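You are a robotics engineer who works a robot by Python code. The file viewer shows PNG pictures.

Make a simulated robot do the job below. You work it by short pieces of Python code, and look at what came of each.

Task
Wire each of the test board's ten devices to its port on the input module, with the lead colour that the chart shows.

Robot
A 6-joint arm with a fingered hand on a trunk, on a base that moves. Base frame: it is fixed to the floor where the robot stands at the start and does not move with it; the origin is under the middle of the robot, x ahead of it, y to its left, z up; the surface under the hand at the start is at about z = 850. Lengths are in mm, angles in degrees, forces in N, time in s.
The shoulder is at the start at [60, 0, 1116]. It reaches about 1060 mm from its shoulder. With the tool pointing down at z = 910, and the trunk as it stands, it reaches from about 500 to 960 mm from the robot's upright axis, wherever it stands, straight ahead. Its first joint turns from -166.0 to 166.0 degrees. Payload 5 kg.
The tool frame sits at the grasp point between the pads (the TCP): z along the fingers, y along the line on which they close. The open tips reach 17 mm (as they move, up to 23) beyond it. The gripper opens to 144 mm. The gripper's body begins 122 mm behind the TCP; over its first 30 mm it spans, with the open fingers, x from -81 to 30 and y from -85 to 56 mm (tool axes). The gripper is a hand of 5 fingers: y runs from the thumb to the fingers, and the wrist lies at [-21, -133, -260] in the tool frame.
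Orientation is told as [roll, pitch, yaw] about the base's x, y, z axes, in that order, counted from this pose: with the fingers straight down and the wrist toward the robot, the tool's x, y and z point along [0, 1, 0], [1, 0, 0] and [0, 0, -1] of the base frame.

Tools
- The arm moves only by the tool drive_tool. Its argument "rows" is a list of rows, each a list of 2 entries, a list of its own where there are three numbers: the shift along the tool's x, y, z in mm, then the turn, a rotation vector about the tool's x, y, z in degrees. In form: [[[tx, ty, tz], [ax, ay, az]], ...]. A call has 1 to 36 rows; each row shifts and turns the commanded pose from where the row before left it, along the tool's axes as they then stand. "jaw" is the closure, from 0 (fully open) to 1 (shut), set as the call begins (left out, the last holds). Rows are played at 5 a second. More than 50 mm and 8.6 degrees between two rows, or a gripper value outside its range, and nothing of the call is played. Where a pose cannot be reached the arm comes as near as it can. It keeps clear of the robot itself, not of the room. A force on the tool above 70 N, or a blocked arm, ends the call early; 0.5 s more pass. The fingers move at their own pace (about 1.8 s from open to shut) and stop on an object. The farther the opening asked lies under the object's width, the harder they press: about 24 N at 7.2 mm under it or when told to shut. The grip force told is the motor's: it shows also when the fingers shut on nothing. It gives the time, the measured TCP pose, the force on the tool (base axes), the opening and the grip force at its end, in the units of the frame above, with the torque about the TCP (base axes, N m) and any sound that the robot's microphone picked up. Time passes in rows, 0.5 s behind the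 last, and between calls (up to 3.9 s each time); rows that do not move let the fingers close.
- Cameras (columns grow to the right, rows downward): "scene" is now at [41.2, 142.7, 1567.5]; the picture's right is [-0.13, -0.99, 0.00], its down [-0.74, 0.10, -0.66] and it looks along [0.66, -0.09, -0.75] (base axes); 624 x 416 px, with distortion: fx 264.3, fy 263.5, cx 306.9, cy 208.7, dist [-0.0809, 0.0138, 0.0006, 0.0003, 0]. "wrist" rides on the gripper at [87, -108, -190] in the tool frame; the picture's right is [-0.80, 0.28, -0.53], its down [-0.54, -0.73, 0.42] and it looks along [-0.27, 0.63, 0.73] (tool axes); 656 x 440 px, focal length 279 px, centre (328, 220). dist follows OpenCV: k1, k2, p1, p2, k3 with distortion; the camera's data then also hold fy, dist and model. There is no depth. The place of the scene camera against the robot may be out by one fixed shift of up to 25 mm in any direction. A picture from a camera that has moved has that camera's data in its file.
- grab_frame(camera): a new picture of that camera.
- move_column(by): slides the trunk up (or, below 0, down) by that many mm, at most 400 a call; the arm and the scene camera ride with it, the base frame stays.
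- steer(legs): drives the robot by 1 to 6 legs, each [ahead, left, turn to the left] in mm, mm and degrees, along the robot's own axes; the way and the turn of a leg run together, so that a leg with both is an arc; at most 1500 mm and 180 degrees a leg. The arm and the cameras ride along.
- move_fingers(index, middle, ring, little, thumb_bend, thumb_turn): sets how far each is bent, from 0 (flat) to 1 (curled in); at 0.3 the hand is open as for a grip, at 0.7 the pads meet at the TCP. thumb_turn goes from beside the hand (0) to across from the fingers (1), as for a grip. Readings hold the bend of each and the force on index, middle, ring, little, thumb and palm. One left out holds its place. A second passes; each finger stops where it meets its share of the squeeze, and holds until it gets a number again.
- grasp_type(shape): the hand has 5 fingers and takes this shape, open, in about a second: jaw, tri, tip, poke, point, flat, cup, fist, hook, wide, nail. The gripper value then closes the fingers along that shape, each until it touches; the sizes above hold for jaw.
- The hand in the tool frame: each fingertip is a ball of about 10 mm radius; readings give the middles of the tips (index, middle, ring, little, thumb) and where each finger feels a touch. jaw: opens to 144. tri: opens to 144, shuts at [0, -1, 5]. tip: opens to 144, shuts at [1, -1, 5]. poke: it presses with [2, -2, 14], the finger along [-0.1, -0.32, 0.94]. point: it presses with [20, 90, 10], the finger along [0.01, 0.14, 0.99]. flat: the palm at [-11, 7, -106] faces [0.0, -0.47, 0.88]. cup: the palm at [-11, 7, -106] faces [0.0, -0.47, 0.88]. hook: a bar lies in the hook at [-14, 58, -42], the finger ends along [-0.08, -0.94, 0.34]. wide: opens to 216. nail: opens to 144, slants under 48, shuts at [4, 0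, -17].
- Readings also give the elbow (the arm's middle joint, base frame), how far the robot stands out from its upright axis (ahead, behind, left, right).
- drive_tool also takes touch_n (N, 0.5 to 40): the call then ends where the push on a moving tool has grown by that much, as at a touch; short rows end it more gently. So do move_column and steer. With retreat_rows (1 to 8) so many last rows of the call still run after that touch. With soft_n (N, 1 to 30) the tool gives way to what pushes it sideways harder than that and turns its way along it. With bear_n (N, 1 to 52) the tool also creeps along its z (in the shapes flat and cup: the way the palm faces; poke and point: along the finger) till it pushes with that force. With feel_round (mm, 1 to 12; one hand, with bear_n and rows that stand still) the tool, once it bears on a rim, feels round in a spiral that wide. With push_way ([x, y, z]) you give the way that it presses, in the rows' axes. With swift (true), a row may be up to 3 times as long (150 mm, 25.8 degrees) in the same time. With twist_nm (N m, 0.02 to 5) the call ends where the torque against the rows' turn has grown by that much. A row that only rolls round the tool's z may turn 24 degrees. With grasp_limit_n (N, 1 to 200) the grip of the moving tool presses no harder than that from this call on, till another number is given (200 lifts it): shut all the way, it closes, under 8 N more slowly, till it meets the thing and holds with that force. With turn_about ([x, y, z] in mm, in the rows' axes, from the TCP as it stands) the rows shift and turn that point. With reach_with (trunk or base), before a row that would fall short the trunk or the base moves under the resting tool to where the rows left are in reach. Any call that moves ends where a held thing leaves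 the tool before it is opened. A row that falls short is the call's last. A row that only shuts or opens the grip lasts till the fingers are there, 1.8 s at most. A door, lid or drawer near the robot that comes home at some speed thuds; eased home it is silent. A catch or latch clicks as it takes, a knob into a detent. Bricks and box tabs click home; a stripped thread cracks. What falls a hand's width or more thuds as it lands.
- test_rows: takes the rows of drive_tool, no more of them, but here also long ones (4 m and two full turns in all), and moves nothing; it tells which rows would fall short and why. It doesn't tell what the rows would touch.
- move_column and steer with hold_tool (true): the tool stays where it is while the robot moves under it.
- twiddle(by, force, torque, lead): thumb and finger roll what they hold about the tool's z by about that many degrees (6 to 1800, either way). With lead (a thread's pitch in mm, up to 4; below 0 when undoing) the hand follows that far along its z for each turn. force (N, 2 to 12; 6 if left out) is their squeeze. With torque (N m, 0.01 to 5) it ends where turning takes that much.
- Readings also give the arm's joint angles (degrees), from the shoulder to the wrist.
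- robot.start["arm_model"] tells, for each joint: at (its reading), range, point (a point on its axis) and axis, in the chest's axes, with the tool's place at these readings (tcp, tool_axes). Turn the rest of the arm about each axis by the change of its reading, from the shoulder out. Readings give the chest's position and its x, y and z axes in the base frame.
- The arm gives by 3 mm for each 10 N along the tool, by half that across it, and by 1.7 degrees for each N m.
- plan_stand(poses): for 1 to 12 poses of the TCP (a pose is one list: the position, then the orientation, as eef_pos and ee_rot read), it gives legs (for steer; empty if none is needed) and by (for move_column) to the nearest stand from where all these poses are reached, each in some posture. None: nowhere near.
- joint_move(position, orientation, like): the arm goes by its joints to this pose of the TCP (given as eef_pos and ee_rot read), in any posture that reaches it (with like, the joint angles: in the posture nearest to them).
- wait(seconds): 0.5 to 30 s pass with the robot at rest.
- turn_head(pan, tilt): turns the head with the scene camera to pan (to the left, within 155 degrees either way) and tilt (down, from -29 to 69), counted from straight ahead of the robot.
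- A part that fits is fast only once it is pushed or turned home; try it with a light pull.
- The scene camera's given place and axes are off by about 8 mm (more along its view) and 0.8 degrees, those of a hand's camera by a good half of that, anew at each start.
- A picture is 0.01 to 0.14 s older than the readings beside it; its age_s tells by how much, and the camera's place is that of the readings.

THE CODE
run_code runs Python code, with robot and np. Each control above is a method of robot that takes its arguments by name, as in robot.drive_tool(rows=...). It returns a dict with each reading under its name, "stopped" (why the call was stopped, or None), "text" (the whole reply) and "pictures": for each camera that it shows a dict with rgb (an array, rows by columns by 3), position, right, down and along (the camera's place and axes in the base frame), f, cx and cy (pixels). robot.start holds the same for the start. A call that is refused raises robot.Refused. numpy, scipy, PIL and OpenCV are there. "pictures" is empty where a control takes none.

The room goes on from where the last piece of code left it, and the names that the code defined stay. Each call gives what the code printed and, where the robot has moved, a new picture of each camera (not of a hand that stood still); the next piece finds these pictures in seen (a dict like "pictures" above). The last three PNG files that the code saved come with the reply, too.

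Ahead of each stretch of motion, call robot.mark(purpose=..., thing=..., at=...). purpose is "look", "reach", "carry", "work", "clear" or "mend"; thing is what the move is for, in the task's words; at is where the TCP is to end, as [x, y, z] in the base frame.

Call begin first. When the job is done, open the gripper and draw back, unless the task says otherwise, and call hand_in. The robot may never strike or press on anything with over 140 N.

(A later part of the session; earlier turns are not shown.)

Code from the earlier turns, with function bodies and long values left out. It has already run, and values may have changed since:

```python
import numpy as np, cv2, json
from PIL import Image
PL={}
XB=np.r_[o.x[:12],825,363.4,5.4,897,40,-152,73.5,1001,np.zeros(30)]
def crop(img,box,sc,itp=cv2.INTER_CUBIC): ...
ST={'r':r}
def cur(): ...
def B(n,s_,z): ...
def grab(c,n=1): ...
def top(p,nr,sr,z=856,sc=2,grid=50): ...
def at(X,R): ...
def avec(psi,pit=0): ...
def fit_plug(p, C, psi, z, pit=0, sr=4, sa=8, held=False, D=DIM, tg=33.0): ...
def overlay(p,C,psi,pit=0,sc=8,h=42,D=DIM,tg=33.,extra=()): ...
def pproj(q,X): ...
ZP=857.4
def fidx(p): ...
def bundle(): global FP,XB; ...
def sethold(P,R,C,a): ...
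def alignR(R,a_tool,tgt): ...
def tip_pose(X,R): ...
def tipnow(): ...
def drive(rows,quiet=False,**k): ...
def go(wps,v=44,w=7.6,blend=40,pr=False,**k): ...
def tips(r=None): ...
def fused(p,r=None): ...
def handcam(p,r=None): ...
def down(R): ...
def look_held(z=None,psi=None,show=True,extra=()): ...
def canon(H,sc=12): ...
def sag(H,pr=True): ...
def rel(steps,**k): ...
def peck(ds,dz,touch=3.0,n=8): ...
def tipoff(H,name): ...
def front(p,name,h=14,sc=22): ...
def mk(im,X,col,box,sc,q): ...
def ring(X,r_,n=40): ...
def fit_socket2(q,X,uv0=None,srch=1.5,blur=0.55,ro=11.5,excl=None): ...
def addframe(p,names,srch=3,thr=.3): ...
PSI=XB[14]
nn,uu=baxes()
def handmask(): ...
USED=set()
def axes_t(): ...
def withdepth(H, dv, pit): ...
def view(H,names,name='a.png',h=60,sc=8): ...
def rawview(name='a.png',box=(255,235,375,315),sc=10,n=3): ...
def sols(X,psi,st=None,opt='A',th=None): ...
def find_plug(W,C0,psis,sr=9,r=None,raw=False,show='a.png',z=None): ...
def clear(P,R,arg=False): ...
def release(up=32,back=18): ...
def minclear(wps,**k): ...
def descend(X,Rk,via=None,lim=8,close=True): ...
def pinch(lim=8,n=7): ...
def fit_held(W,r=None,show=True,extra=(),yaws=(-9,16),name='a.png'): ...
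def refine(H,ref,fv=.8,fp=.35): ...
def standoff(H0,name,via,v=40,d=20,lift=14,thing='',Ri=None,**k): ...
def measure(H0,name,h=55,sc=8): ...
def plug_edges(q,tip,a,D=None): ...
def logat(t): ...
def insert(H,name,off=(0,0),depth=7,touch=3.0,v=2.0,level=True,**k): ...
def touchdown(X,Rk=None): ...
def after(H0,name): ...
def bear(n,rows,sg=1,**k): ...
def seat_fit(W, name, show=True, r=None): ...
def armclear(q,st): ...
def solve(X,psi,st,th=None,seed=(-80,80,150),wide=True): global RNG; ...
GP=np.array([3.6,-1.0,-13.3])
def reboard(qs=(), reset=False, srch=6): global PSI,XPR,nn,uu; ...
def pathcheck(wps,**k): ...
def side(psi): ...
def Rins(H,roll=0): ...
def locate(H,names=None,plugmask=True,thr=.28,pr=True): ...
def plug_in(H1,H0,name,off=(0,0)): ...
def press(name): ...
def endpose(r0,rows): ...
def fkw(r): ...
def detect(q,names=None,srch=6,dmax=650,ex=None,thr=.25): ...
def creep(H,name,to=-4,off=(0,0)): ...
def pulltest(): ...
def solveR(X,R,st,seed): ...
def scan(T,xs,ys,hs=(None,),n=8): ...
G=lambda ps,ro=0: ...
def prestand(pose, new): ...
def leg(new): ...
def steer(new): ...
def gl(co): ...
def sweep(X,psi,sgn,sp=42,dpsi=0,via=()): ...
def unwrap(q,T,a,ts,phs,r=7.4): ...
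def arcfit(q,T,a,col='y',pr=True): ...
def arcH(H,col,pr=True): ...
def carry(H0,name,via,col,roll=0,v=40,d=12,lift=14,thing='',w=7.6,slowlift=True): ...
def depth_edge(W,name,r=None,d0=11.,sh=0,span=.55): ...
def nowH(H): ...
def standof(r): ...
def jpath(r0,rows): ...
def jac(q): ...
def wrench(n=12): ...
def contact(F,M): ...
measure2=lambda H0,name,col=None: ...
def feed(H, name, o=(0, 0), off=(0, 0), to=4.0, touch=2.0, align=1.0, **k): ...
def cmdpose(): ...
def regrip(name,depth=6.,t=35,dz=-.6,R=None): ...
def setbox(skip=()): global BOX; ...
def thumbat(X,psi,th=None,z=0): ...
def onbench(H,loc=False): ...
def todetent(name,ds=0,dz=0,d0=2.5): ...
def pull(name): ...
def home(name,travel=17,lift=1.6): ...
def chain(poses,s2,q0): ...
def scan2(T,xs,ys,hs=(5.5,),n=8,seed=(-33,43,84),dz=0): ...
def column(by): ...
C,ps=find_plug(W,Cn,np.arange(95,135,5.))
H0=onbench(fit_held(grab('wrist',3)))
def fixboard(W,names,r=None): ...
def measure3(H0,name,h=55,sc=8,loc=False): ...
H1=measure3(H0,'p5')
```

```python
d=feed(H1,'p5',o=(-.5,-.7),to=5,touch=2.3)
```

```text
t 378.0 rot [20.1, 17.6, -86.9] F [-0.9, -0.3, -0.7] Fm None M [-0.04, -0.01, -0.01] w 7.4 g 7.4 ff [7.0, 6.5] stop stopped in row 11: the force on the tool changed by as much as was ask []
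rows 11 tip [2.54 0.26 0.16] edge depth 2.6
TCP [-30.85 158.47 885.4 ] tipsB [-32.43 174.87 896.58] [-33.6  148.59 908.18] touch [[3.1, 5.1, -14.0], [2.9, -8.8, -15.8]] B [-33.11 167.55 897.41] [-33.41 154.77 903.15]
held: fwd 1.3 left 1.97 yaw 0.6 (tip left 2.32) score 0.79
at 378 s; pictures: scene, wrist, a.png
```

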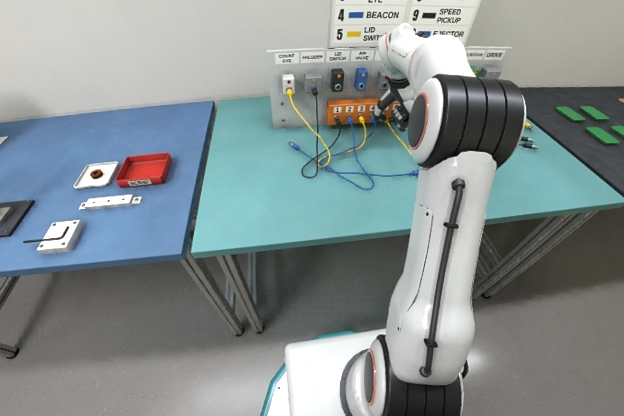

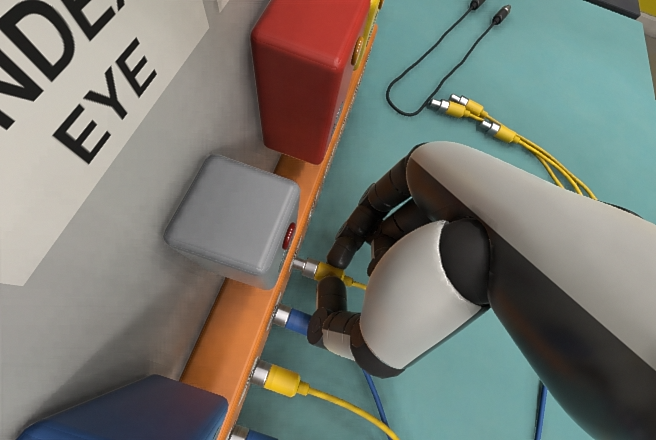

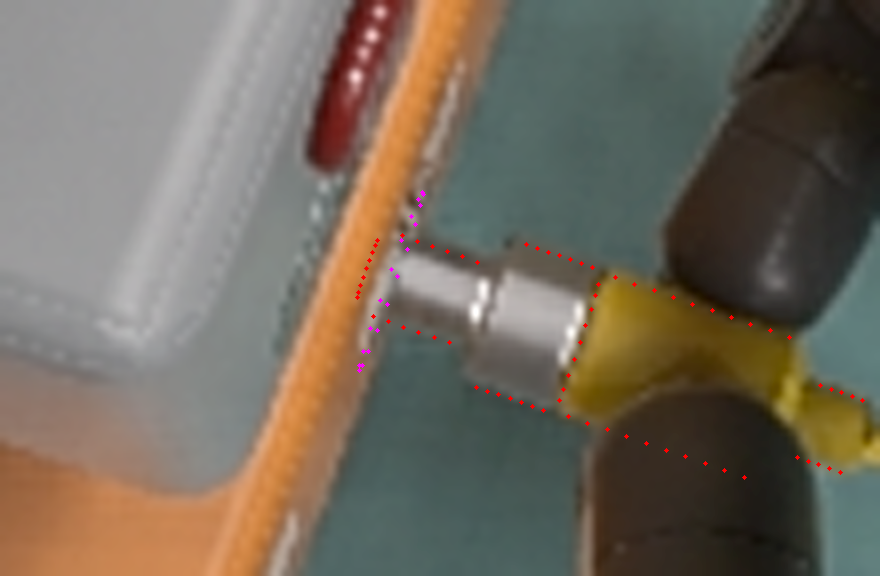

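```python
def gripz():
    t=ST['r']['touch'];return np.mean([t[i][2] for i in(0,4) if t[i]])
def finish(name,d0,roll=0,ds=0,dz=0):
    d=todetent(name,ds=ds,dz=dz,d0=d0)
    if d<4.3: print('NOT IN');return False
    tr=23-d
    if gripz()>-12.3 or ST['r']['width']<5.8:
        if not regrip(name,depth=d,t=36.5,R=G(PSI-3,roll)): return False
    else: tr-=max(0,-np.array(ST['r']['force'])@nn)*.45
    if not home(name,travel=tr): print('NO SNAP');return False
    f,d=pull(name)
    if d>10.3: USED.add(name);return True
print(finish('p5',d,roll=18,ds=.4))
```

```text
t 379.3 rot [19.9, 17.6, -87.0] F [-5.4, -1.4, -1.0] Fm None M [0.03, -0.07, 0.0] w 6.8 g 17.8 ff [15.1, 15.1] stop  []
TCP [-27.43 159.5  882.  ] tipsB [-28.06 175.47 895.02] [-30.   149.91 903.74] touch [[5.0, 6.0, -14.2], [3.8, -8.2, -15.0]] B [-27.99 169.75 894.54] [-28.83 156.28 899.16]
edge depth 5.4
t 381.3 rot [19.9, 17.6, -87.2] F [-19.6, 0.0, -1.1] Fm [-19.17, -1.38, -1.36] M [0.02, -0.21, -0.13] w 6.4 g 23.9 ff [24.4, 22.7] stop  [('heard', 'snap')]
TCP [-16.28 159.44 884.6 ] tipsB [-17.65 176.52 897.24] [-23.75 150.97 905.29] touch [[2.9, 5.6, -10.9], [-1.5, -8.3, -14.8]] B [-17.65 168.12 893.62] [-22.55 155.3  899.89]
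edge depth 12.7
seat: depth 11.9 nose-left 2.6 shift 0.4 score 0.47
t 382.6 rot [19.9, 17.6, -86.8] F [5.7, -1.0, -0.8] Fm [4.84, -0.15, -0.64] M [-0.01, 0.06, -0.01] w 5.6 g 23.9 ff [23.5, 21.1] stop  []
pull 5.6 N, edge depth 11.6
seat: depth 11.1 nose-left 1.1 shift 0.2 score 0.54
True
at 383 s; pictures: scene, wrist, a.png
```

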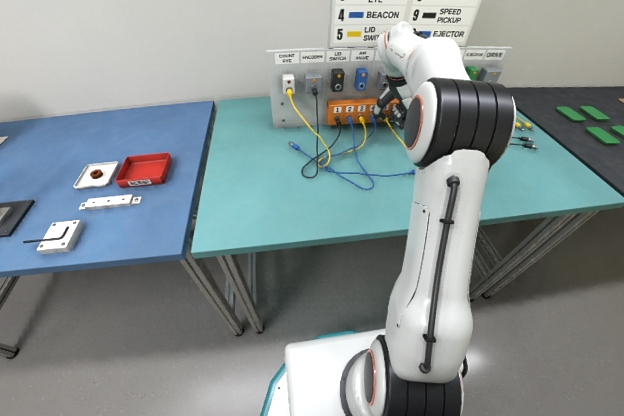

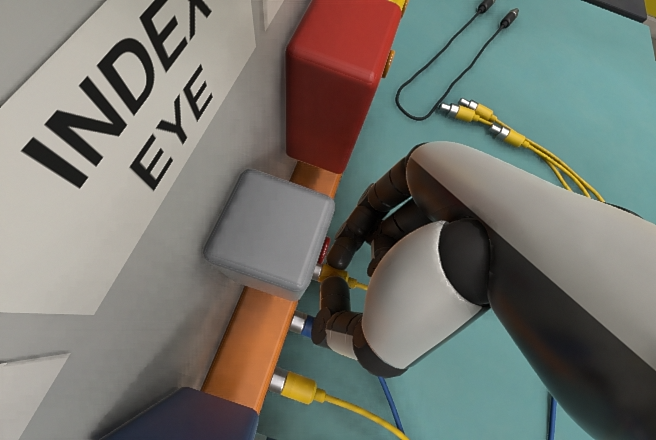

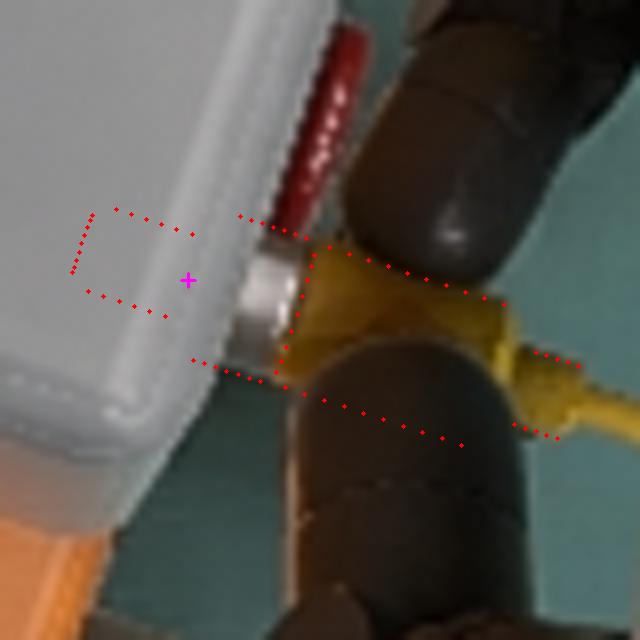

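```python
W=grab('wrist',6);q=handcam(W)[0]
Image.fromarray(crop(W['rgb'],(425,85,625,215),6)).save('a.png')
Image.fromarray(top(q,(-400,0),(280,700),sc=2.6,grid=50)).save('b.png')
Image.fromarray(crop(H1['W']['rgb'],(405,70,625,215),6)).save('c.png')
```

```text
at 383 s; pictures: a.png, b.png, c.png
```

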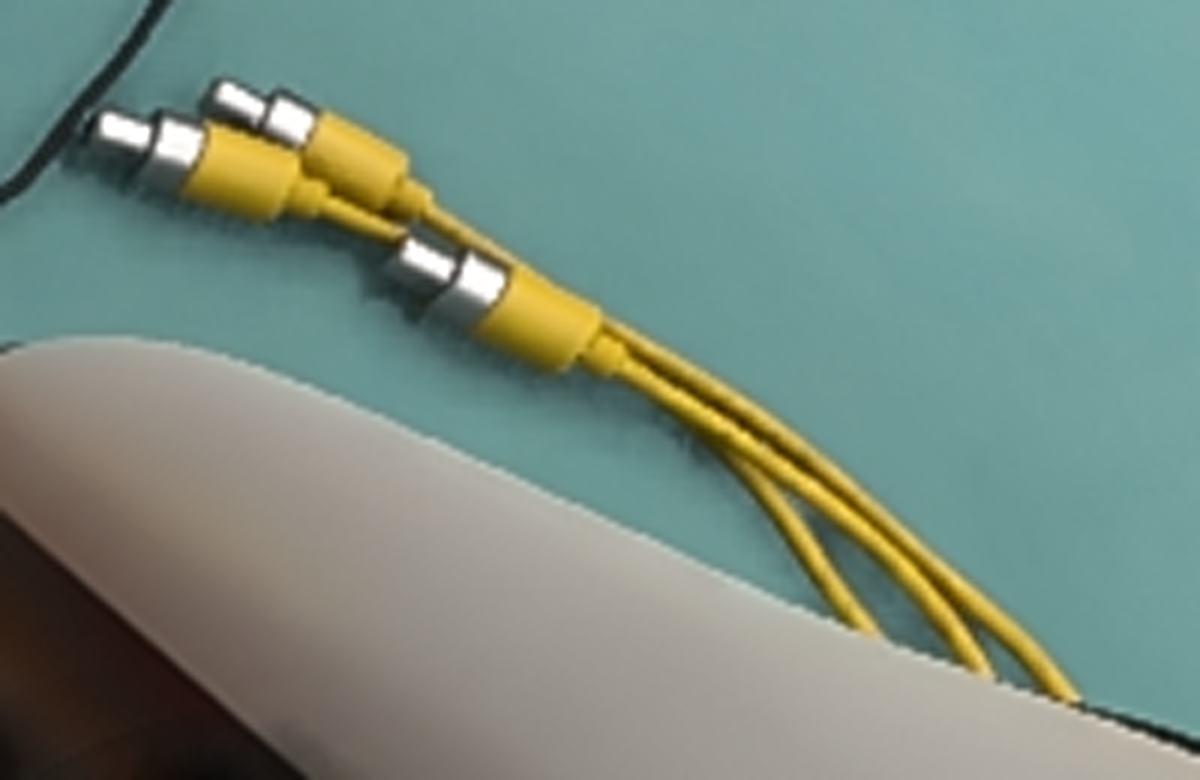

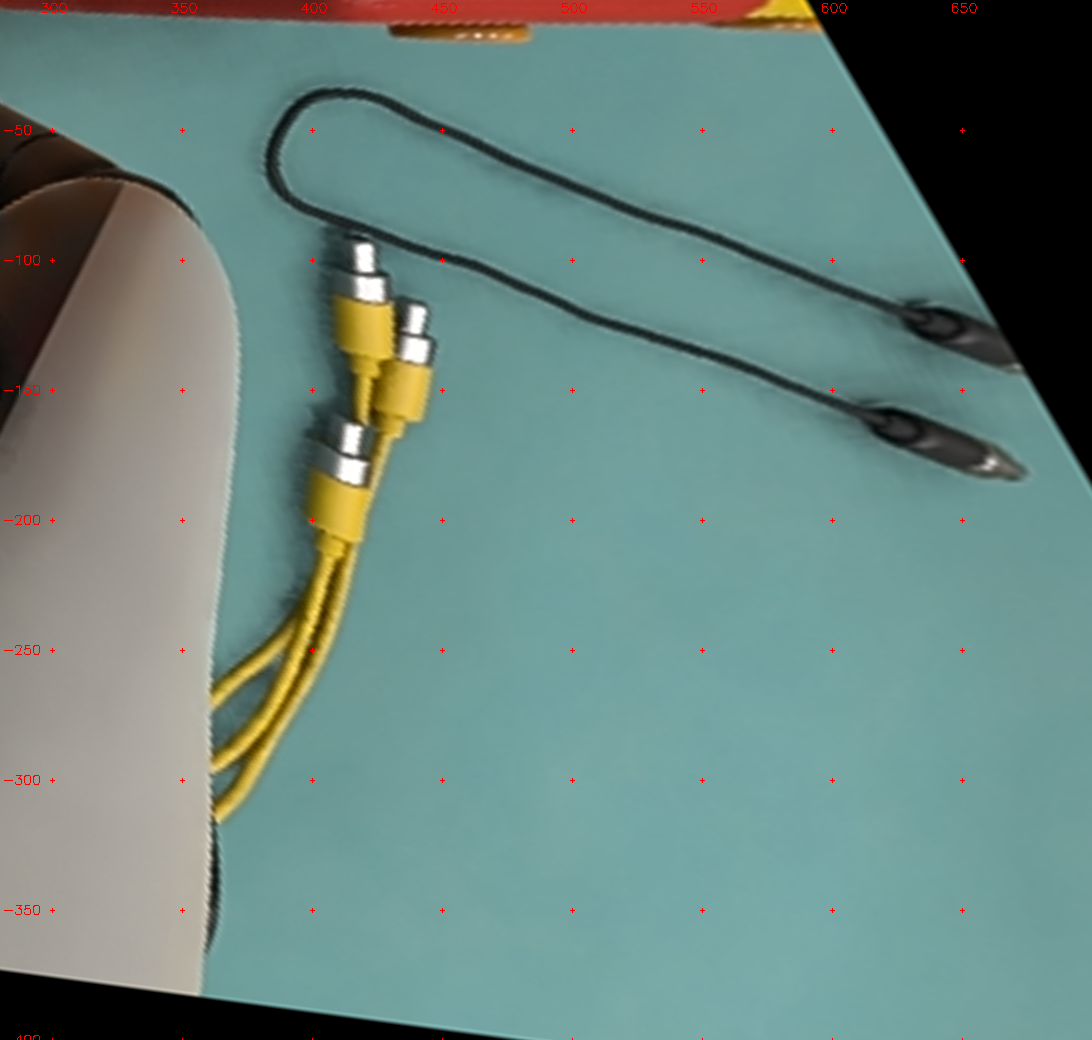

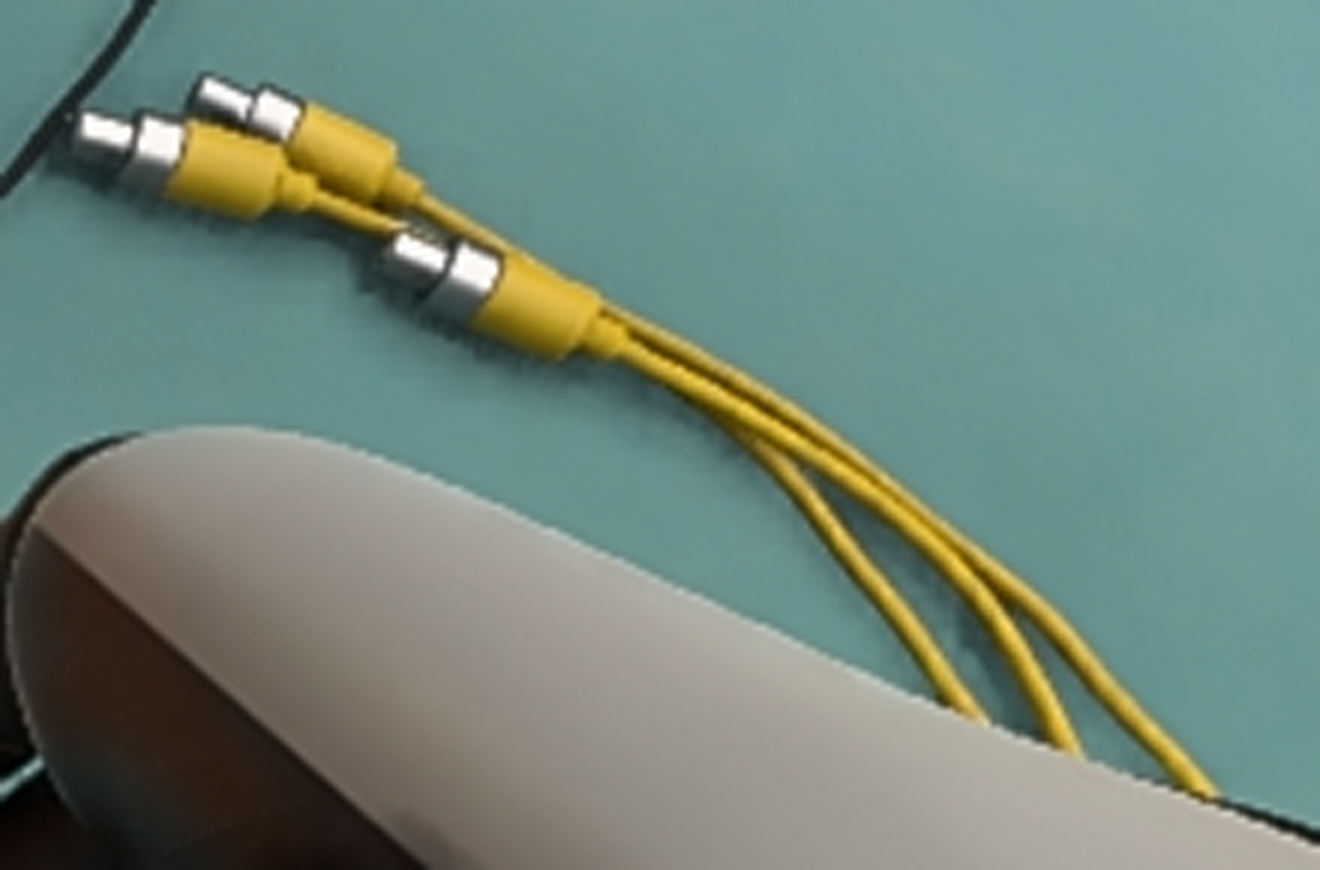

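```python
C,ps=find_plug(W,B(-193,409,ZP),np.arange(-20,15,4.),show=None)
hov=at(C+[0,0,48],G(ps-3));setbox(['p5']);P,R=cur();wv=[at(B(-120,260,945),G(0,8)),hov]
print(pathcheck([(P+[0,0,32*.55]-nn*18*.25,R),(P+[0,0,32]-nn*18,R)]+wv,blend=30))
w0=release();setbox()
robot.mark(purpose='reach',thing='other end of port 5\'s yellow lead',at=hov[0].tolist())
r=go(w0+wv,blend=30)
W=grab('wrist',3);S=grab('scene',5)
Image.fromarray(top(handcam(W)[0],(-420,-50),(200,560),sc=3,grid=50)).save('b.png')
Image.fromarray(top(S,(-460,60),(-100,500),sc=2)).save('c.png')
```

```text
plug [-194.86  409.1   857.4 ] psi -6.3 score 1.11
n 9 end q [33.0, 20.0, 90.0, -56.0, 54.0, 89.0] max err 0.0 min sv 0.27 max dq 5.8 qmin [14.0, 17.0, 68.0, -56.0, 54.0, 73.0] qmax [33.0, 30.0, 90.0, -39.0, 74.0, 89.0]
clear [18, 46, 73, 98, 120, 127, 133, 141, 145]
17.68883111129087
t 387.6 rot [22.3, 0.3, -99.1] F [-0.1, 0.6, -0.7] Fm None M [-0.02, 0.03, 0.03] w 27.6 g 0.2 ff [0.0, 0.1] stop  []
at 388 s; pictures: scene, wrist, b.png, c.png
```

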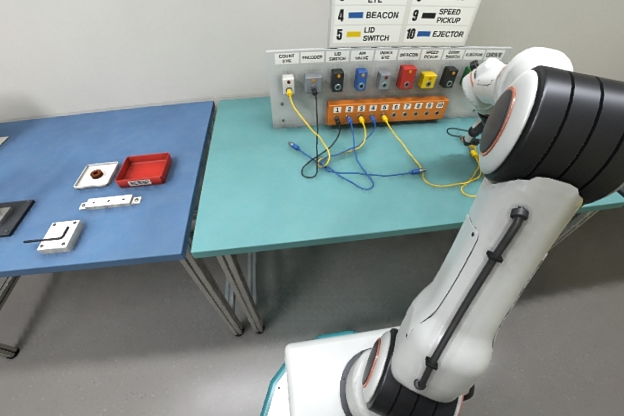

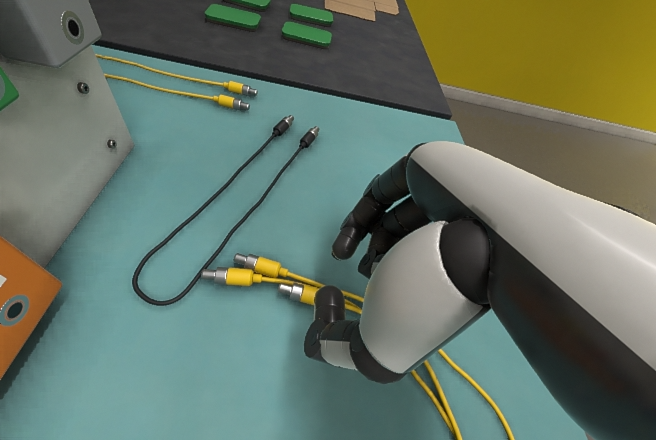

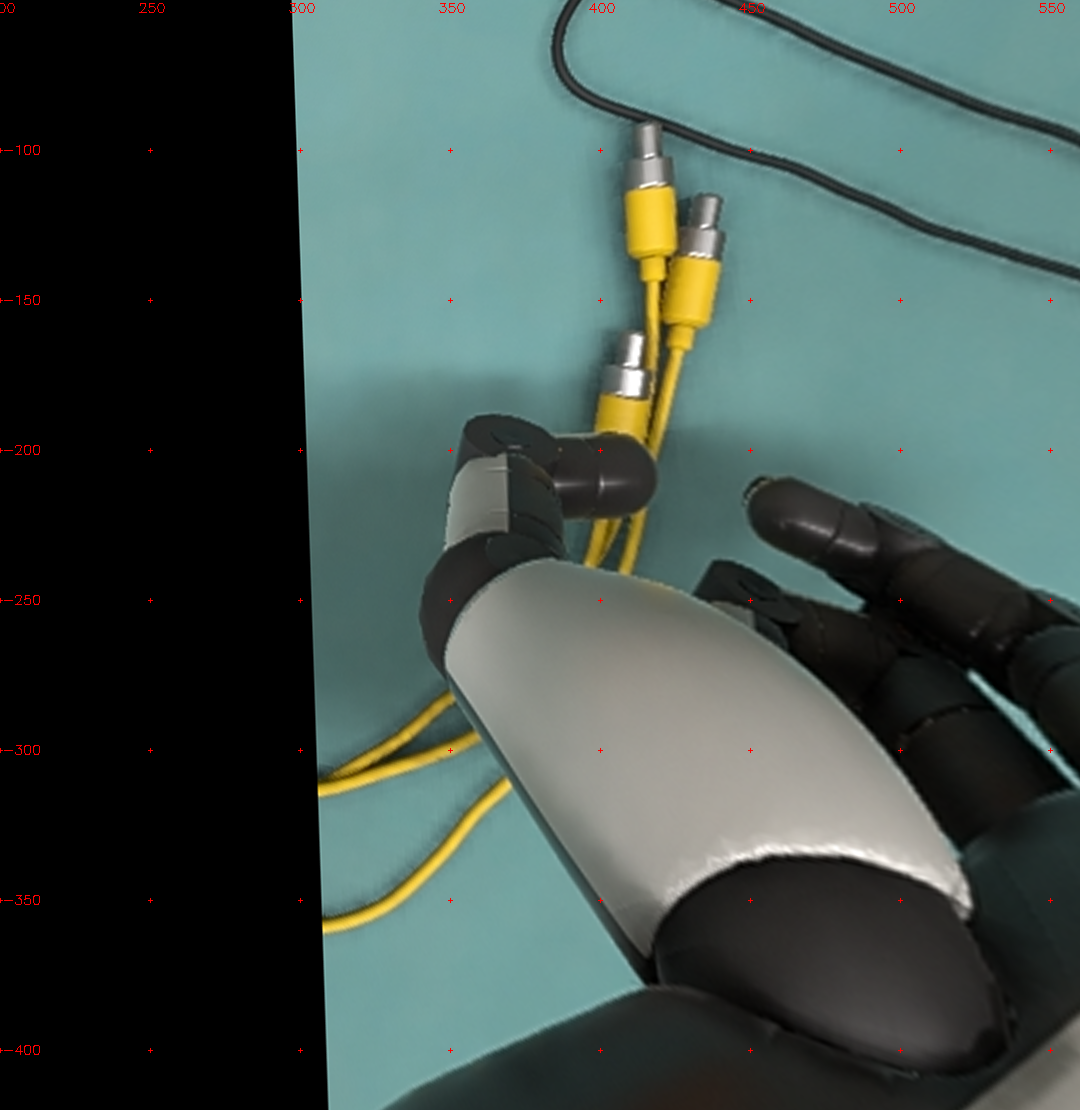

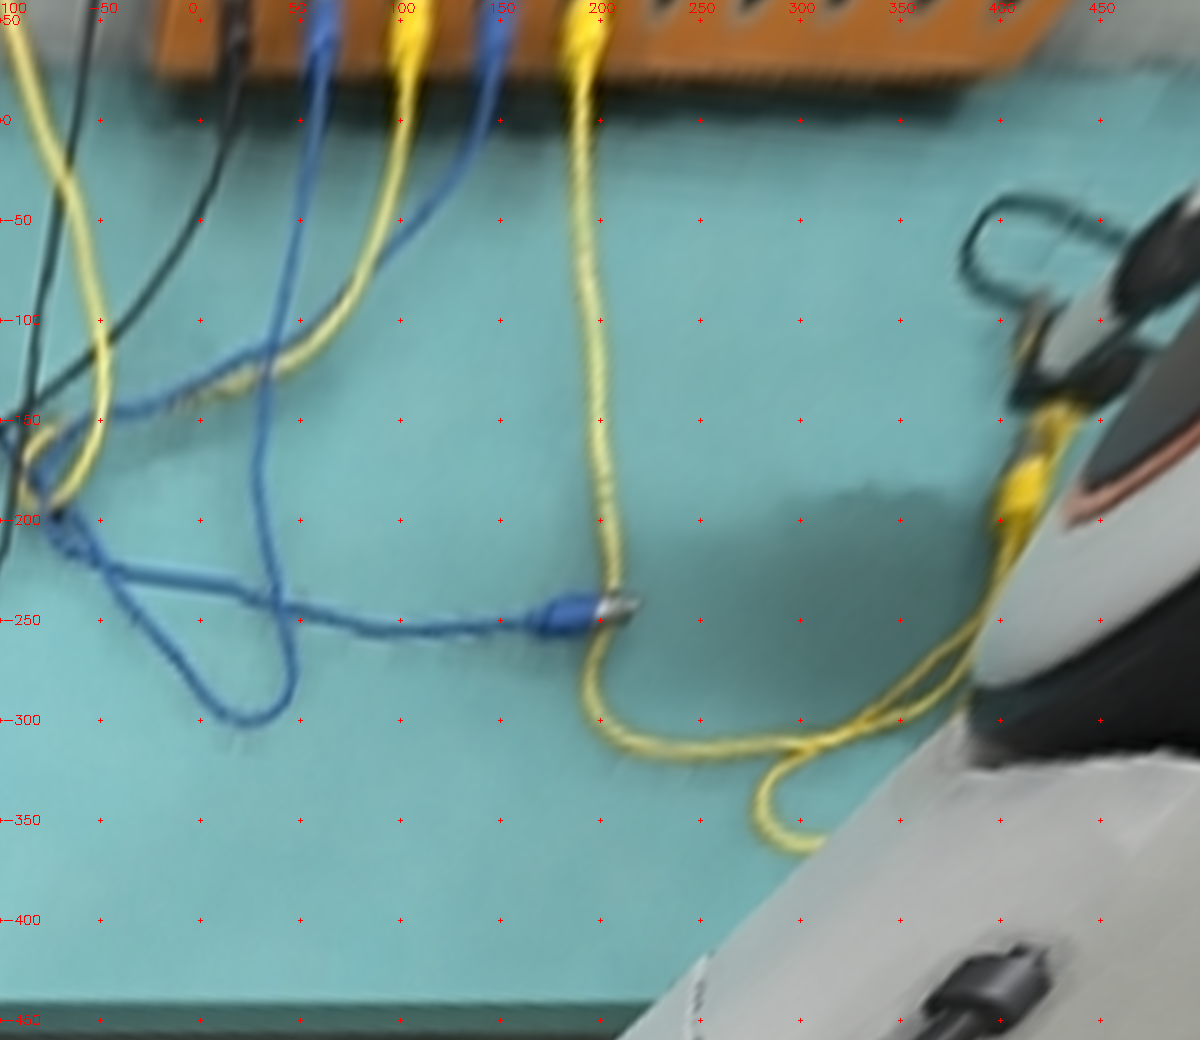

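```python
C,ps=find_plug(W,C,np.arange(-20,15,4.),sr=5,show=None)
aw=side(ps);Rk=G(ps-1);Re=G(ps+8)
wp=[at(C+aw*2+[0,0,20],Rk),at(C+aw*3+[0,0,7],Rk),at(C+aw*14+[0,0,6.5],Rk),at(C+aw*30+[0,0,6],Re)]
robot.mark(purpose='reach',thing='other end of port 5\'s yellow lead',at=wp[-1][0].tolist())
r=go(wp,v=12,blend=4,touch_n=6);tips()
W=grab('wrist',3);C,ps=find_plug(W,C+aw*23,np.arange(-15,35,5.));Image.fromarray(crop(W['rgb'],(230,200,400,330),7)).save('b.png')
```

```text
plug [-193.55  412.6   857.4 ] psi -5.2 score 0.75
t 390.9 rot [21.7, -0.4, -87.3] F [-0.2, 0.3, -0.6] Fm None M [-0.01, 0.01, -0.01] w 27.6 g 0.1 ff [0.1, 0.1] stop  []
TCP [-182.    384.72  850.9 ] tipsB [-185.82  409.15  867.01] [-185.06  360.72  869.09] touch [] B
plug [-185.67  395.71  857.4 ] psi -13.0 score 1.00
at 391 s; pictures: scene, wrist, a.png, b.png
```

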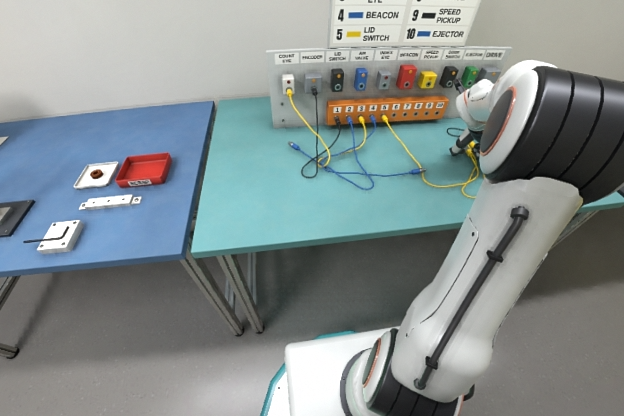

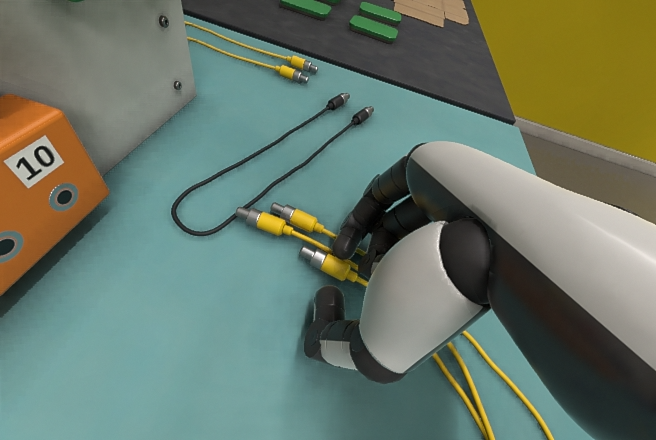

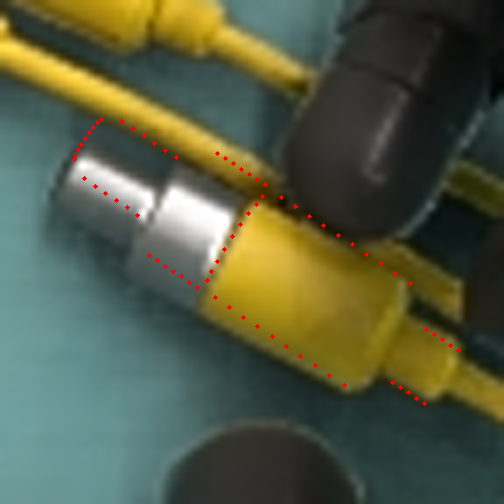

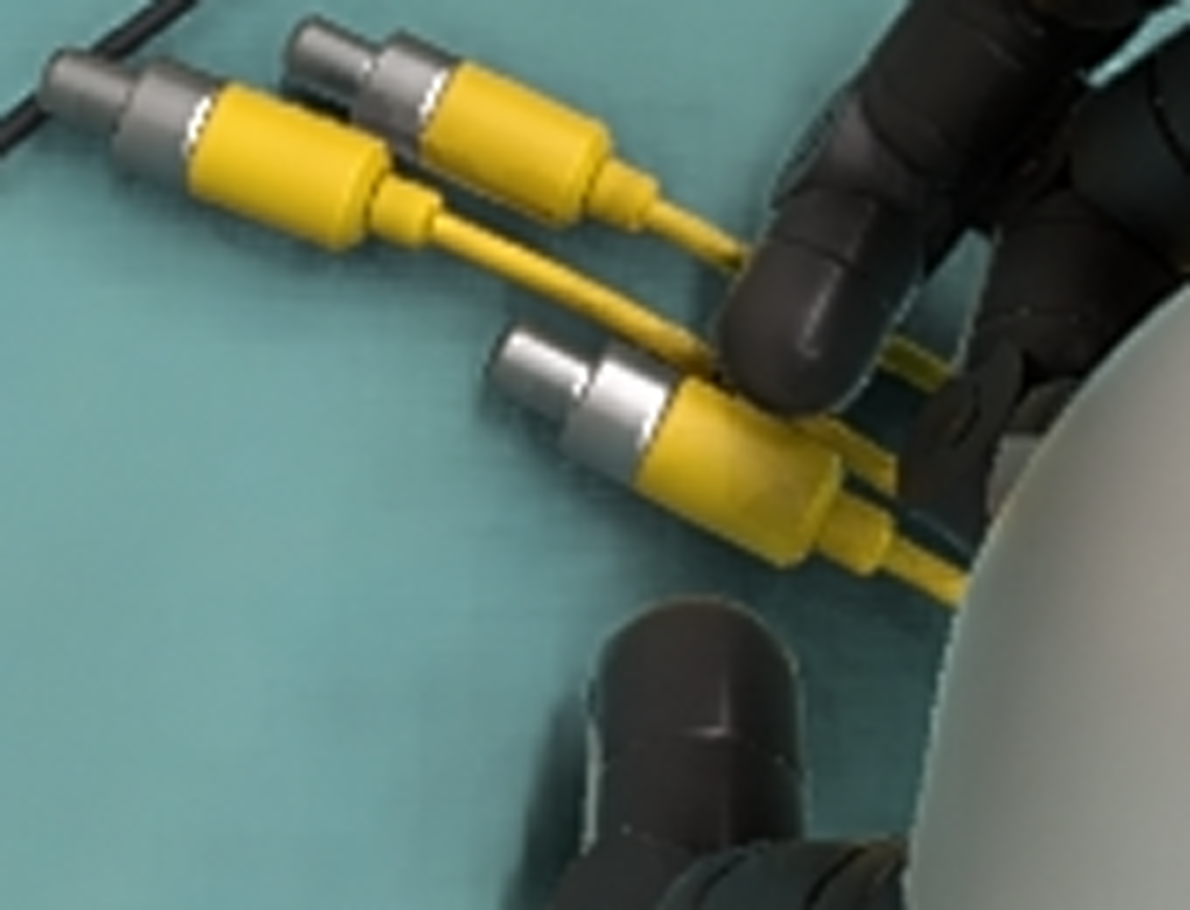

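```python
P,R=cur();aw=side(-2);G0=P+R@GP;G0[2]=ZP
wp=[at(G0+aw*4+[0,0,9],G(1)),at(G0+aw*22+[0,0,8.5],G(2)),at(G0+aw*32+[0,0,6.5],G(4))]
r=go(wp,v=12,blend=4,touch_n=6);tips()
W=grab('wrist',3);C,ps=find_plug(W,G0+aw*23,np.arange(-15,35,5.));Image.fromarray(crop(W['rgb'],(230,190,400,320),7)).save('b.png')
```

```text
t 393.1 rot [21.9, 0.3, -85.9] F [0.0, 0.0, -0.1] Fm None M [0.0, 0.01, 0.0] w 27.8 g 0.0 ff [0.3, 0.1] stop  []
TCP [-178.15  354.44  849.2 ] tipsB [-180.65  379.68  865.96] [-181.87  330.75  867.66] touch [[1.6, 16.0, -11.2]] B [-181.19  370.44  860.1 ]
plug [-172.76  362.69  857.4 ] psi 5.8 score 0.92
at 394 s; pictures: scene, wrist, a.png, b.png
```

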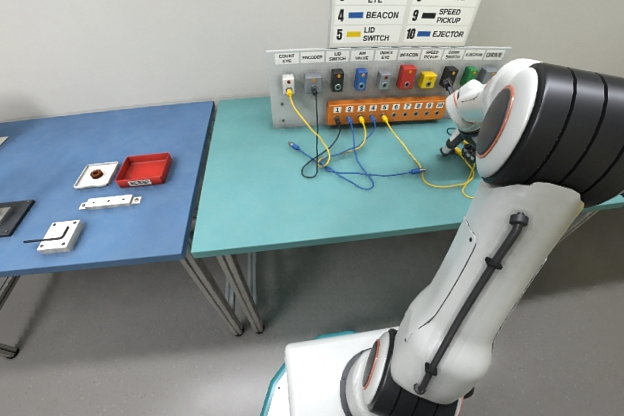

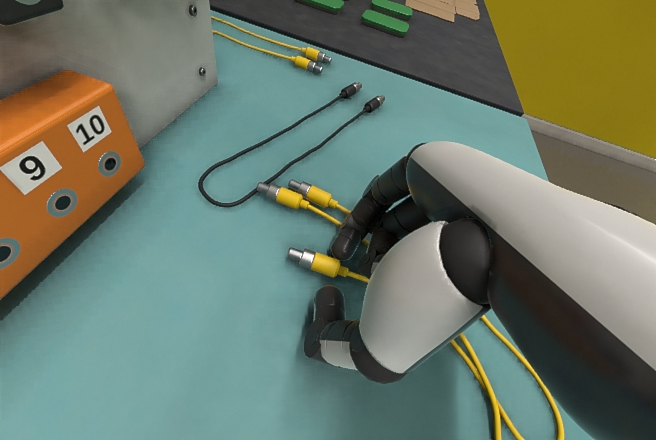

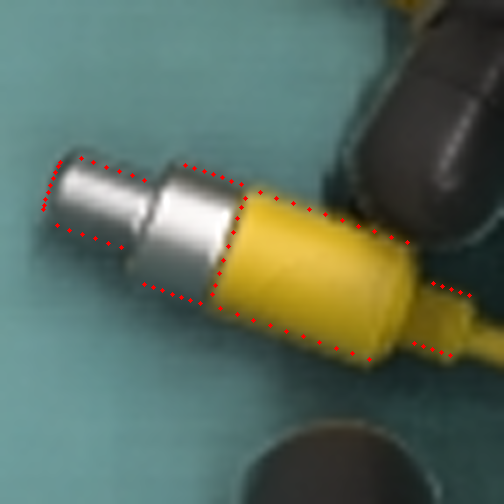

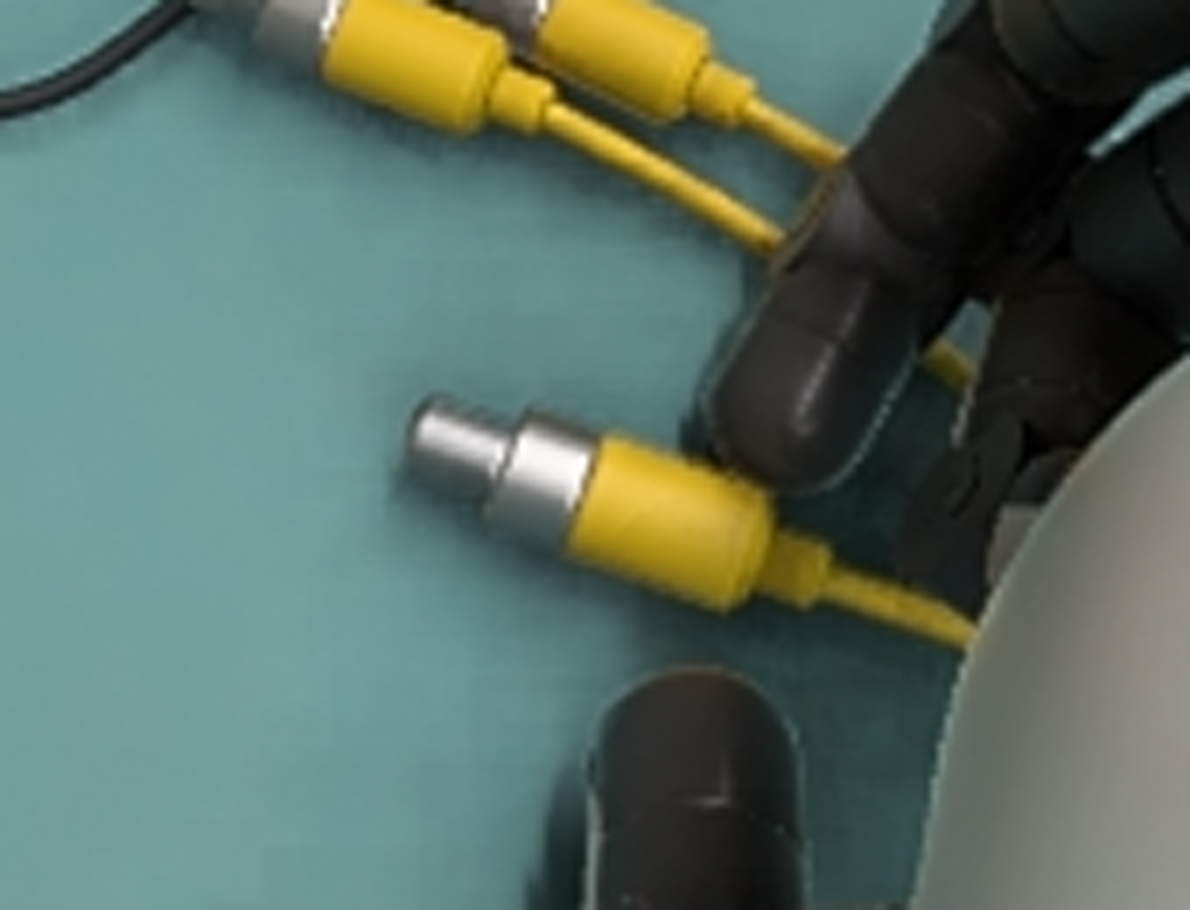

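```python
touchdown(C+side(ps)*6,G(ps-1.5));r=pinch(13,7)
H0=onbench(fit_held(grab('wrist',3)))
```

```text
t 395.8 rot [22.3, -0.1, -85.9] F [-1.2, -0.9, 0.8] Fm None M [0.02, -0.01, 0.0] w 27.4 g 0.1 ff [0.1, 0.8] stop stopped in row 7: the force on the tool changed by as much as was aske []
TCP [-172.92  357.65  844.5 ] tipsB [-177.45  381.23  860.63] [-176.77  333.82  862.77] touch [[-3.1, -15.5, -6.7]] B [-177.99  342.02  849.5 ]
t 398.9 rot [22.3, -0.1, -85.9] F [0.3, 0.9, 3.1] Fm [0.3, 0.17, 3.36] M [0.02, 0.03, 0.0] w 8.7 g 13.2 ff [11.4, 13.5] stop  []
TCP [-174.11  356.43  844.9 ] tipsB [-176.18  369.36  861.92] [-177.81  340.11  862.66] touch [[3.6, 5.7, -15.2], [2.0, -9.2, -14.8]] B [-176.68  362.05  860.34] [-177.67  347.12  859.34]
held: fwd 5.1 left 0.82 yaw 7.0 (tip left 4.83) score 0.67
on bench: dv -0.32 pit -0.31
at 399 s; pictures: scene, wrist, a.png
```

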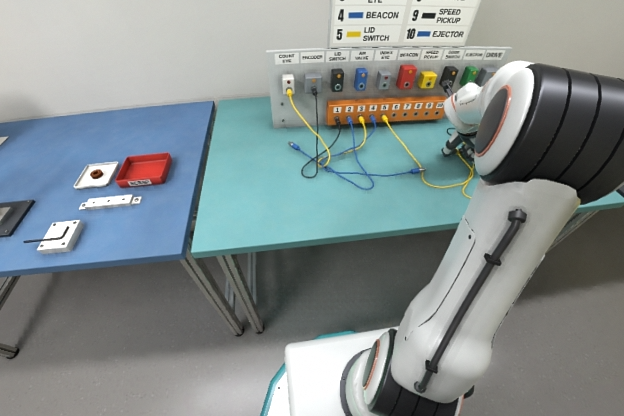

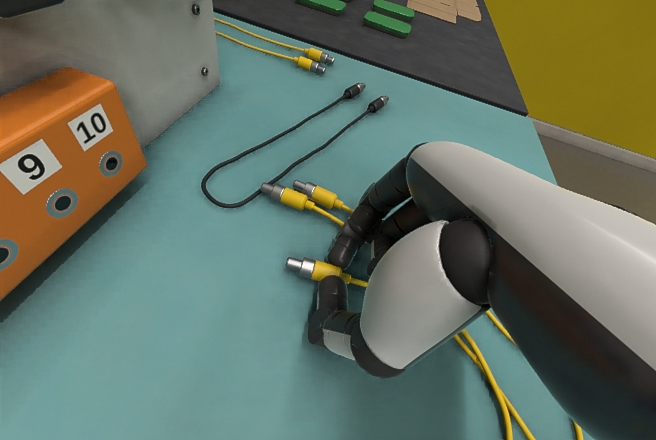

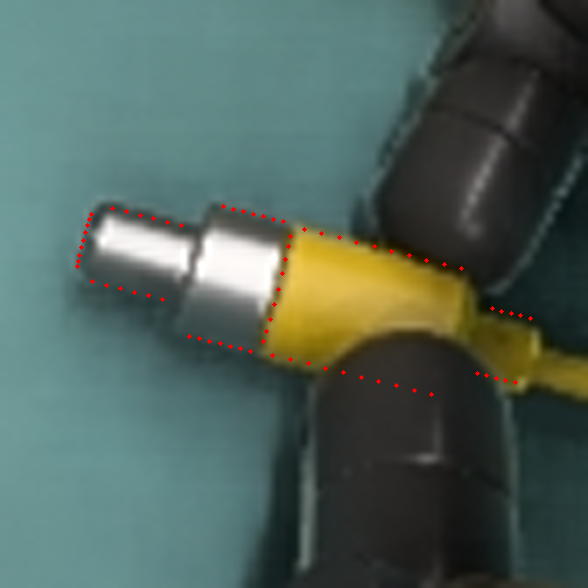

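```python
H1=carry(H0,'d3',[(B(-140,300,925),G(6)),(B(-135,70,1003),G(4))],'y',roll=0,thing='yellow lead to LID SWITCH',d=11)
print({n:depth_edge(H1['W'],n) for n in('d2','p3','p4','p5')});[seat_fit(H1['W'],n,show=False) for n in('d2','p3','p4','p5')]
S=grab('scene',3);Image.fromarray(top(S,(-460,60),(-300,560),sc=1.5)).save('c.png')
```

```text
n 17 end q [-10.0, 26.0, 69.0, -71.0, 96.0, 91.0] max err 0.0002 min sv 0.24 max dq 8.6 qmin [-10.0, 1.0, 69.0, -71.0, 39.0, 83.0] qmax [31.0, 26.0, 103.0, -51.0, 96.0, 94.0]
clearance 11.3
t 403.1 rot [22.2, -0.1, -91.3] F [0.6, 0.6, 0.3] Fm None M [-0.01, -0.01, 0.01] w 7.8 g 12.8 ff [10.1, 10.2] stop  []
TCP [-48.83  -2.82 984.6 ] tipsB [ -52.08    9.86 1001.62] [ -50.94  -19.41 1002.37] touch [[3.1, 6.8, -14.6], [3.2, -8.8, -15.7]] B [-52.25   3.6  999.3 ] [ -50.76  -11.93 1000.33]
held: fwd 5.0 left 1.65 yaw 6.0 (tip left 5.12) score 0.70
dv -1.65 pit -0.31 tip [-11.86   1.09  -3.38] w 7.8
reading-aim [-1.18  0.78 -2.36]
{'d2': np.float64(12.0), 'p3': np.float64(11.8), 'p4': np.float64(11.4), 'p5': np.float64(11.5)}
seat: depth 12.0 nose-left -1.5 shift 0.4 score 0.32
seat: depth 11.5 nose-left -1.5 shift 0.9 score 0.67
seat: depth 11.5 nose-left -2.4 shift 0.3 score 0.43
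seat: depth 10.8 nose-left -0.4 shift 0.9 score 0.65
at 403 s; pictures: scene, wrist, a.png, c.png
```

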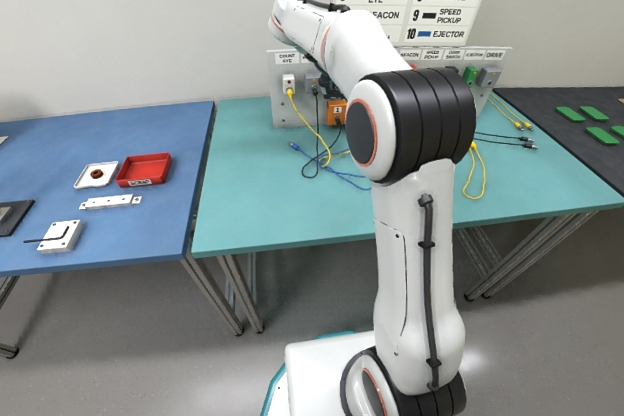

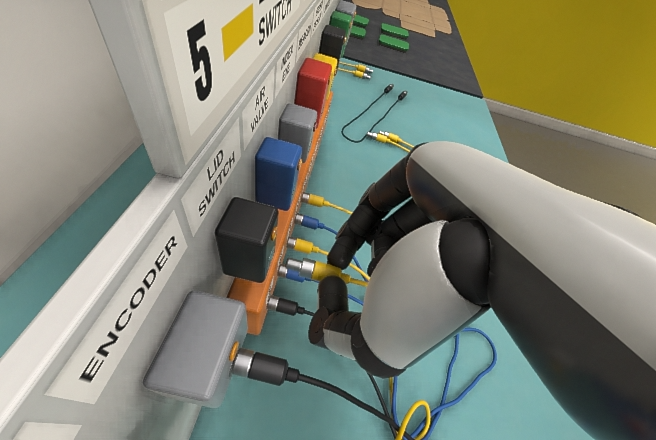

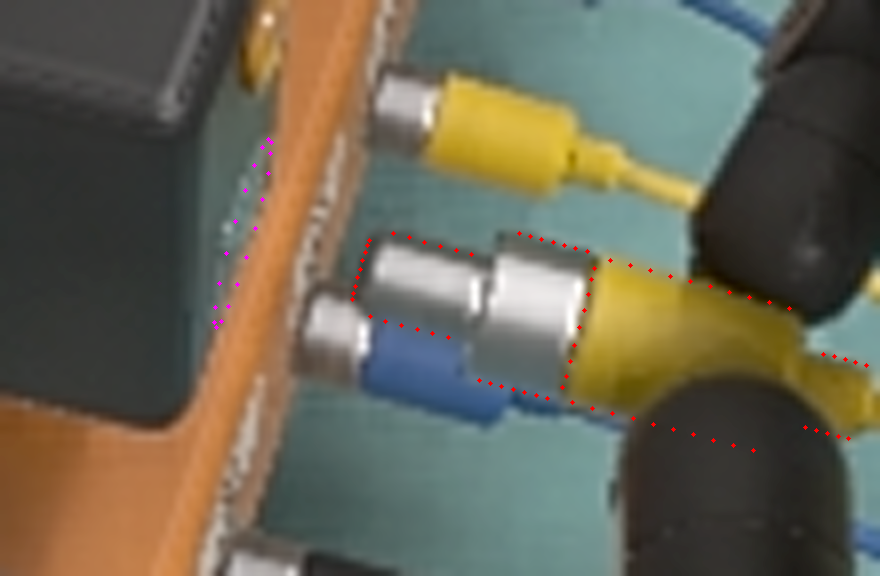

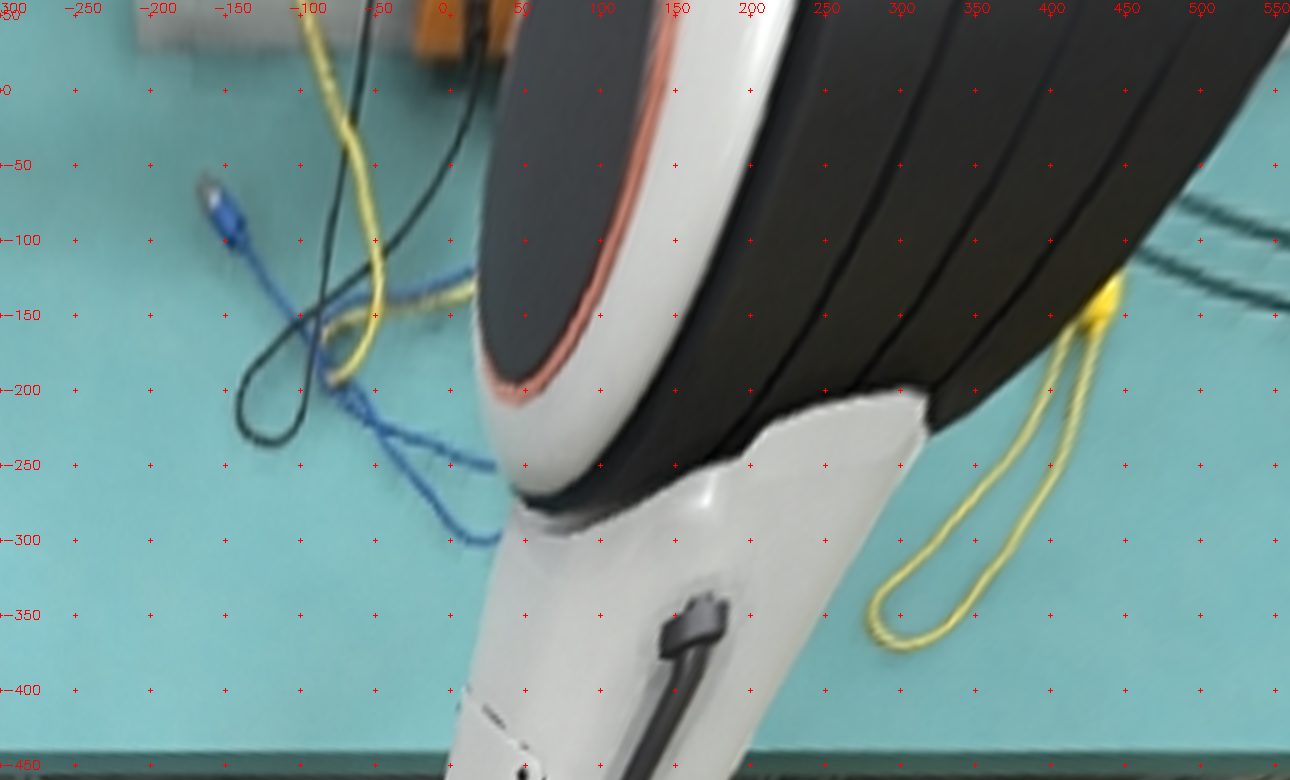

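```python
d=feed(H1,'d3',o=(.4,0),off=(.4,0),to=5,touch=2.3)
```

```text
t 405.8 rot [22.2, -0.1, -90.8] F [0.0, 0.0, -0.5] Fm None M [0.0, 0.03, 0.02] w 7.1 g 13.0 ff [10.0, 9.6] stop stopped in row 11: the force on the tool changed by as much as was ask []
rows 11 tip [ 3.19  1.23 -0.16] edge depth 3.1
TCP [-33.68  -2.7  988.3 ] tipsB [ -36.85   10.21 1004.02] [ -35.93  -19.27 1006.07] touch [[3.0, 6.5, -14.9], [2.9, -7.5, -15.1]] B [ -37.21    3.43 1003.24] [ -35.87  -10.51 1003.36]
held: fwd 3.1 left 0.02 yaw -6.3 (tip left -3.62) score 0.68
at 406 s; pictures: scene, wrist, a.png
```

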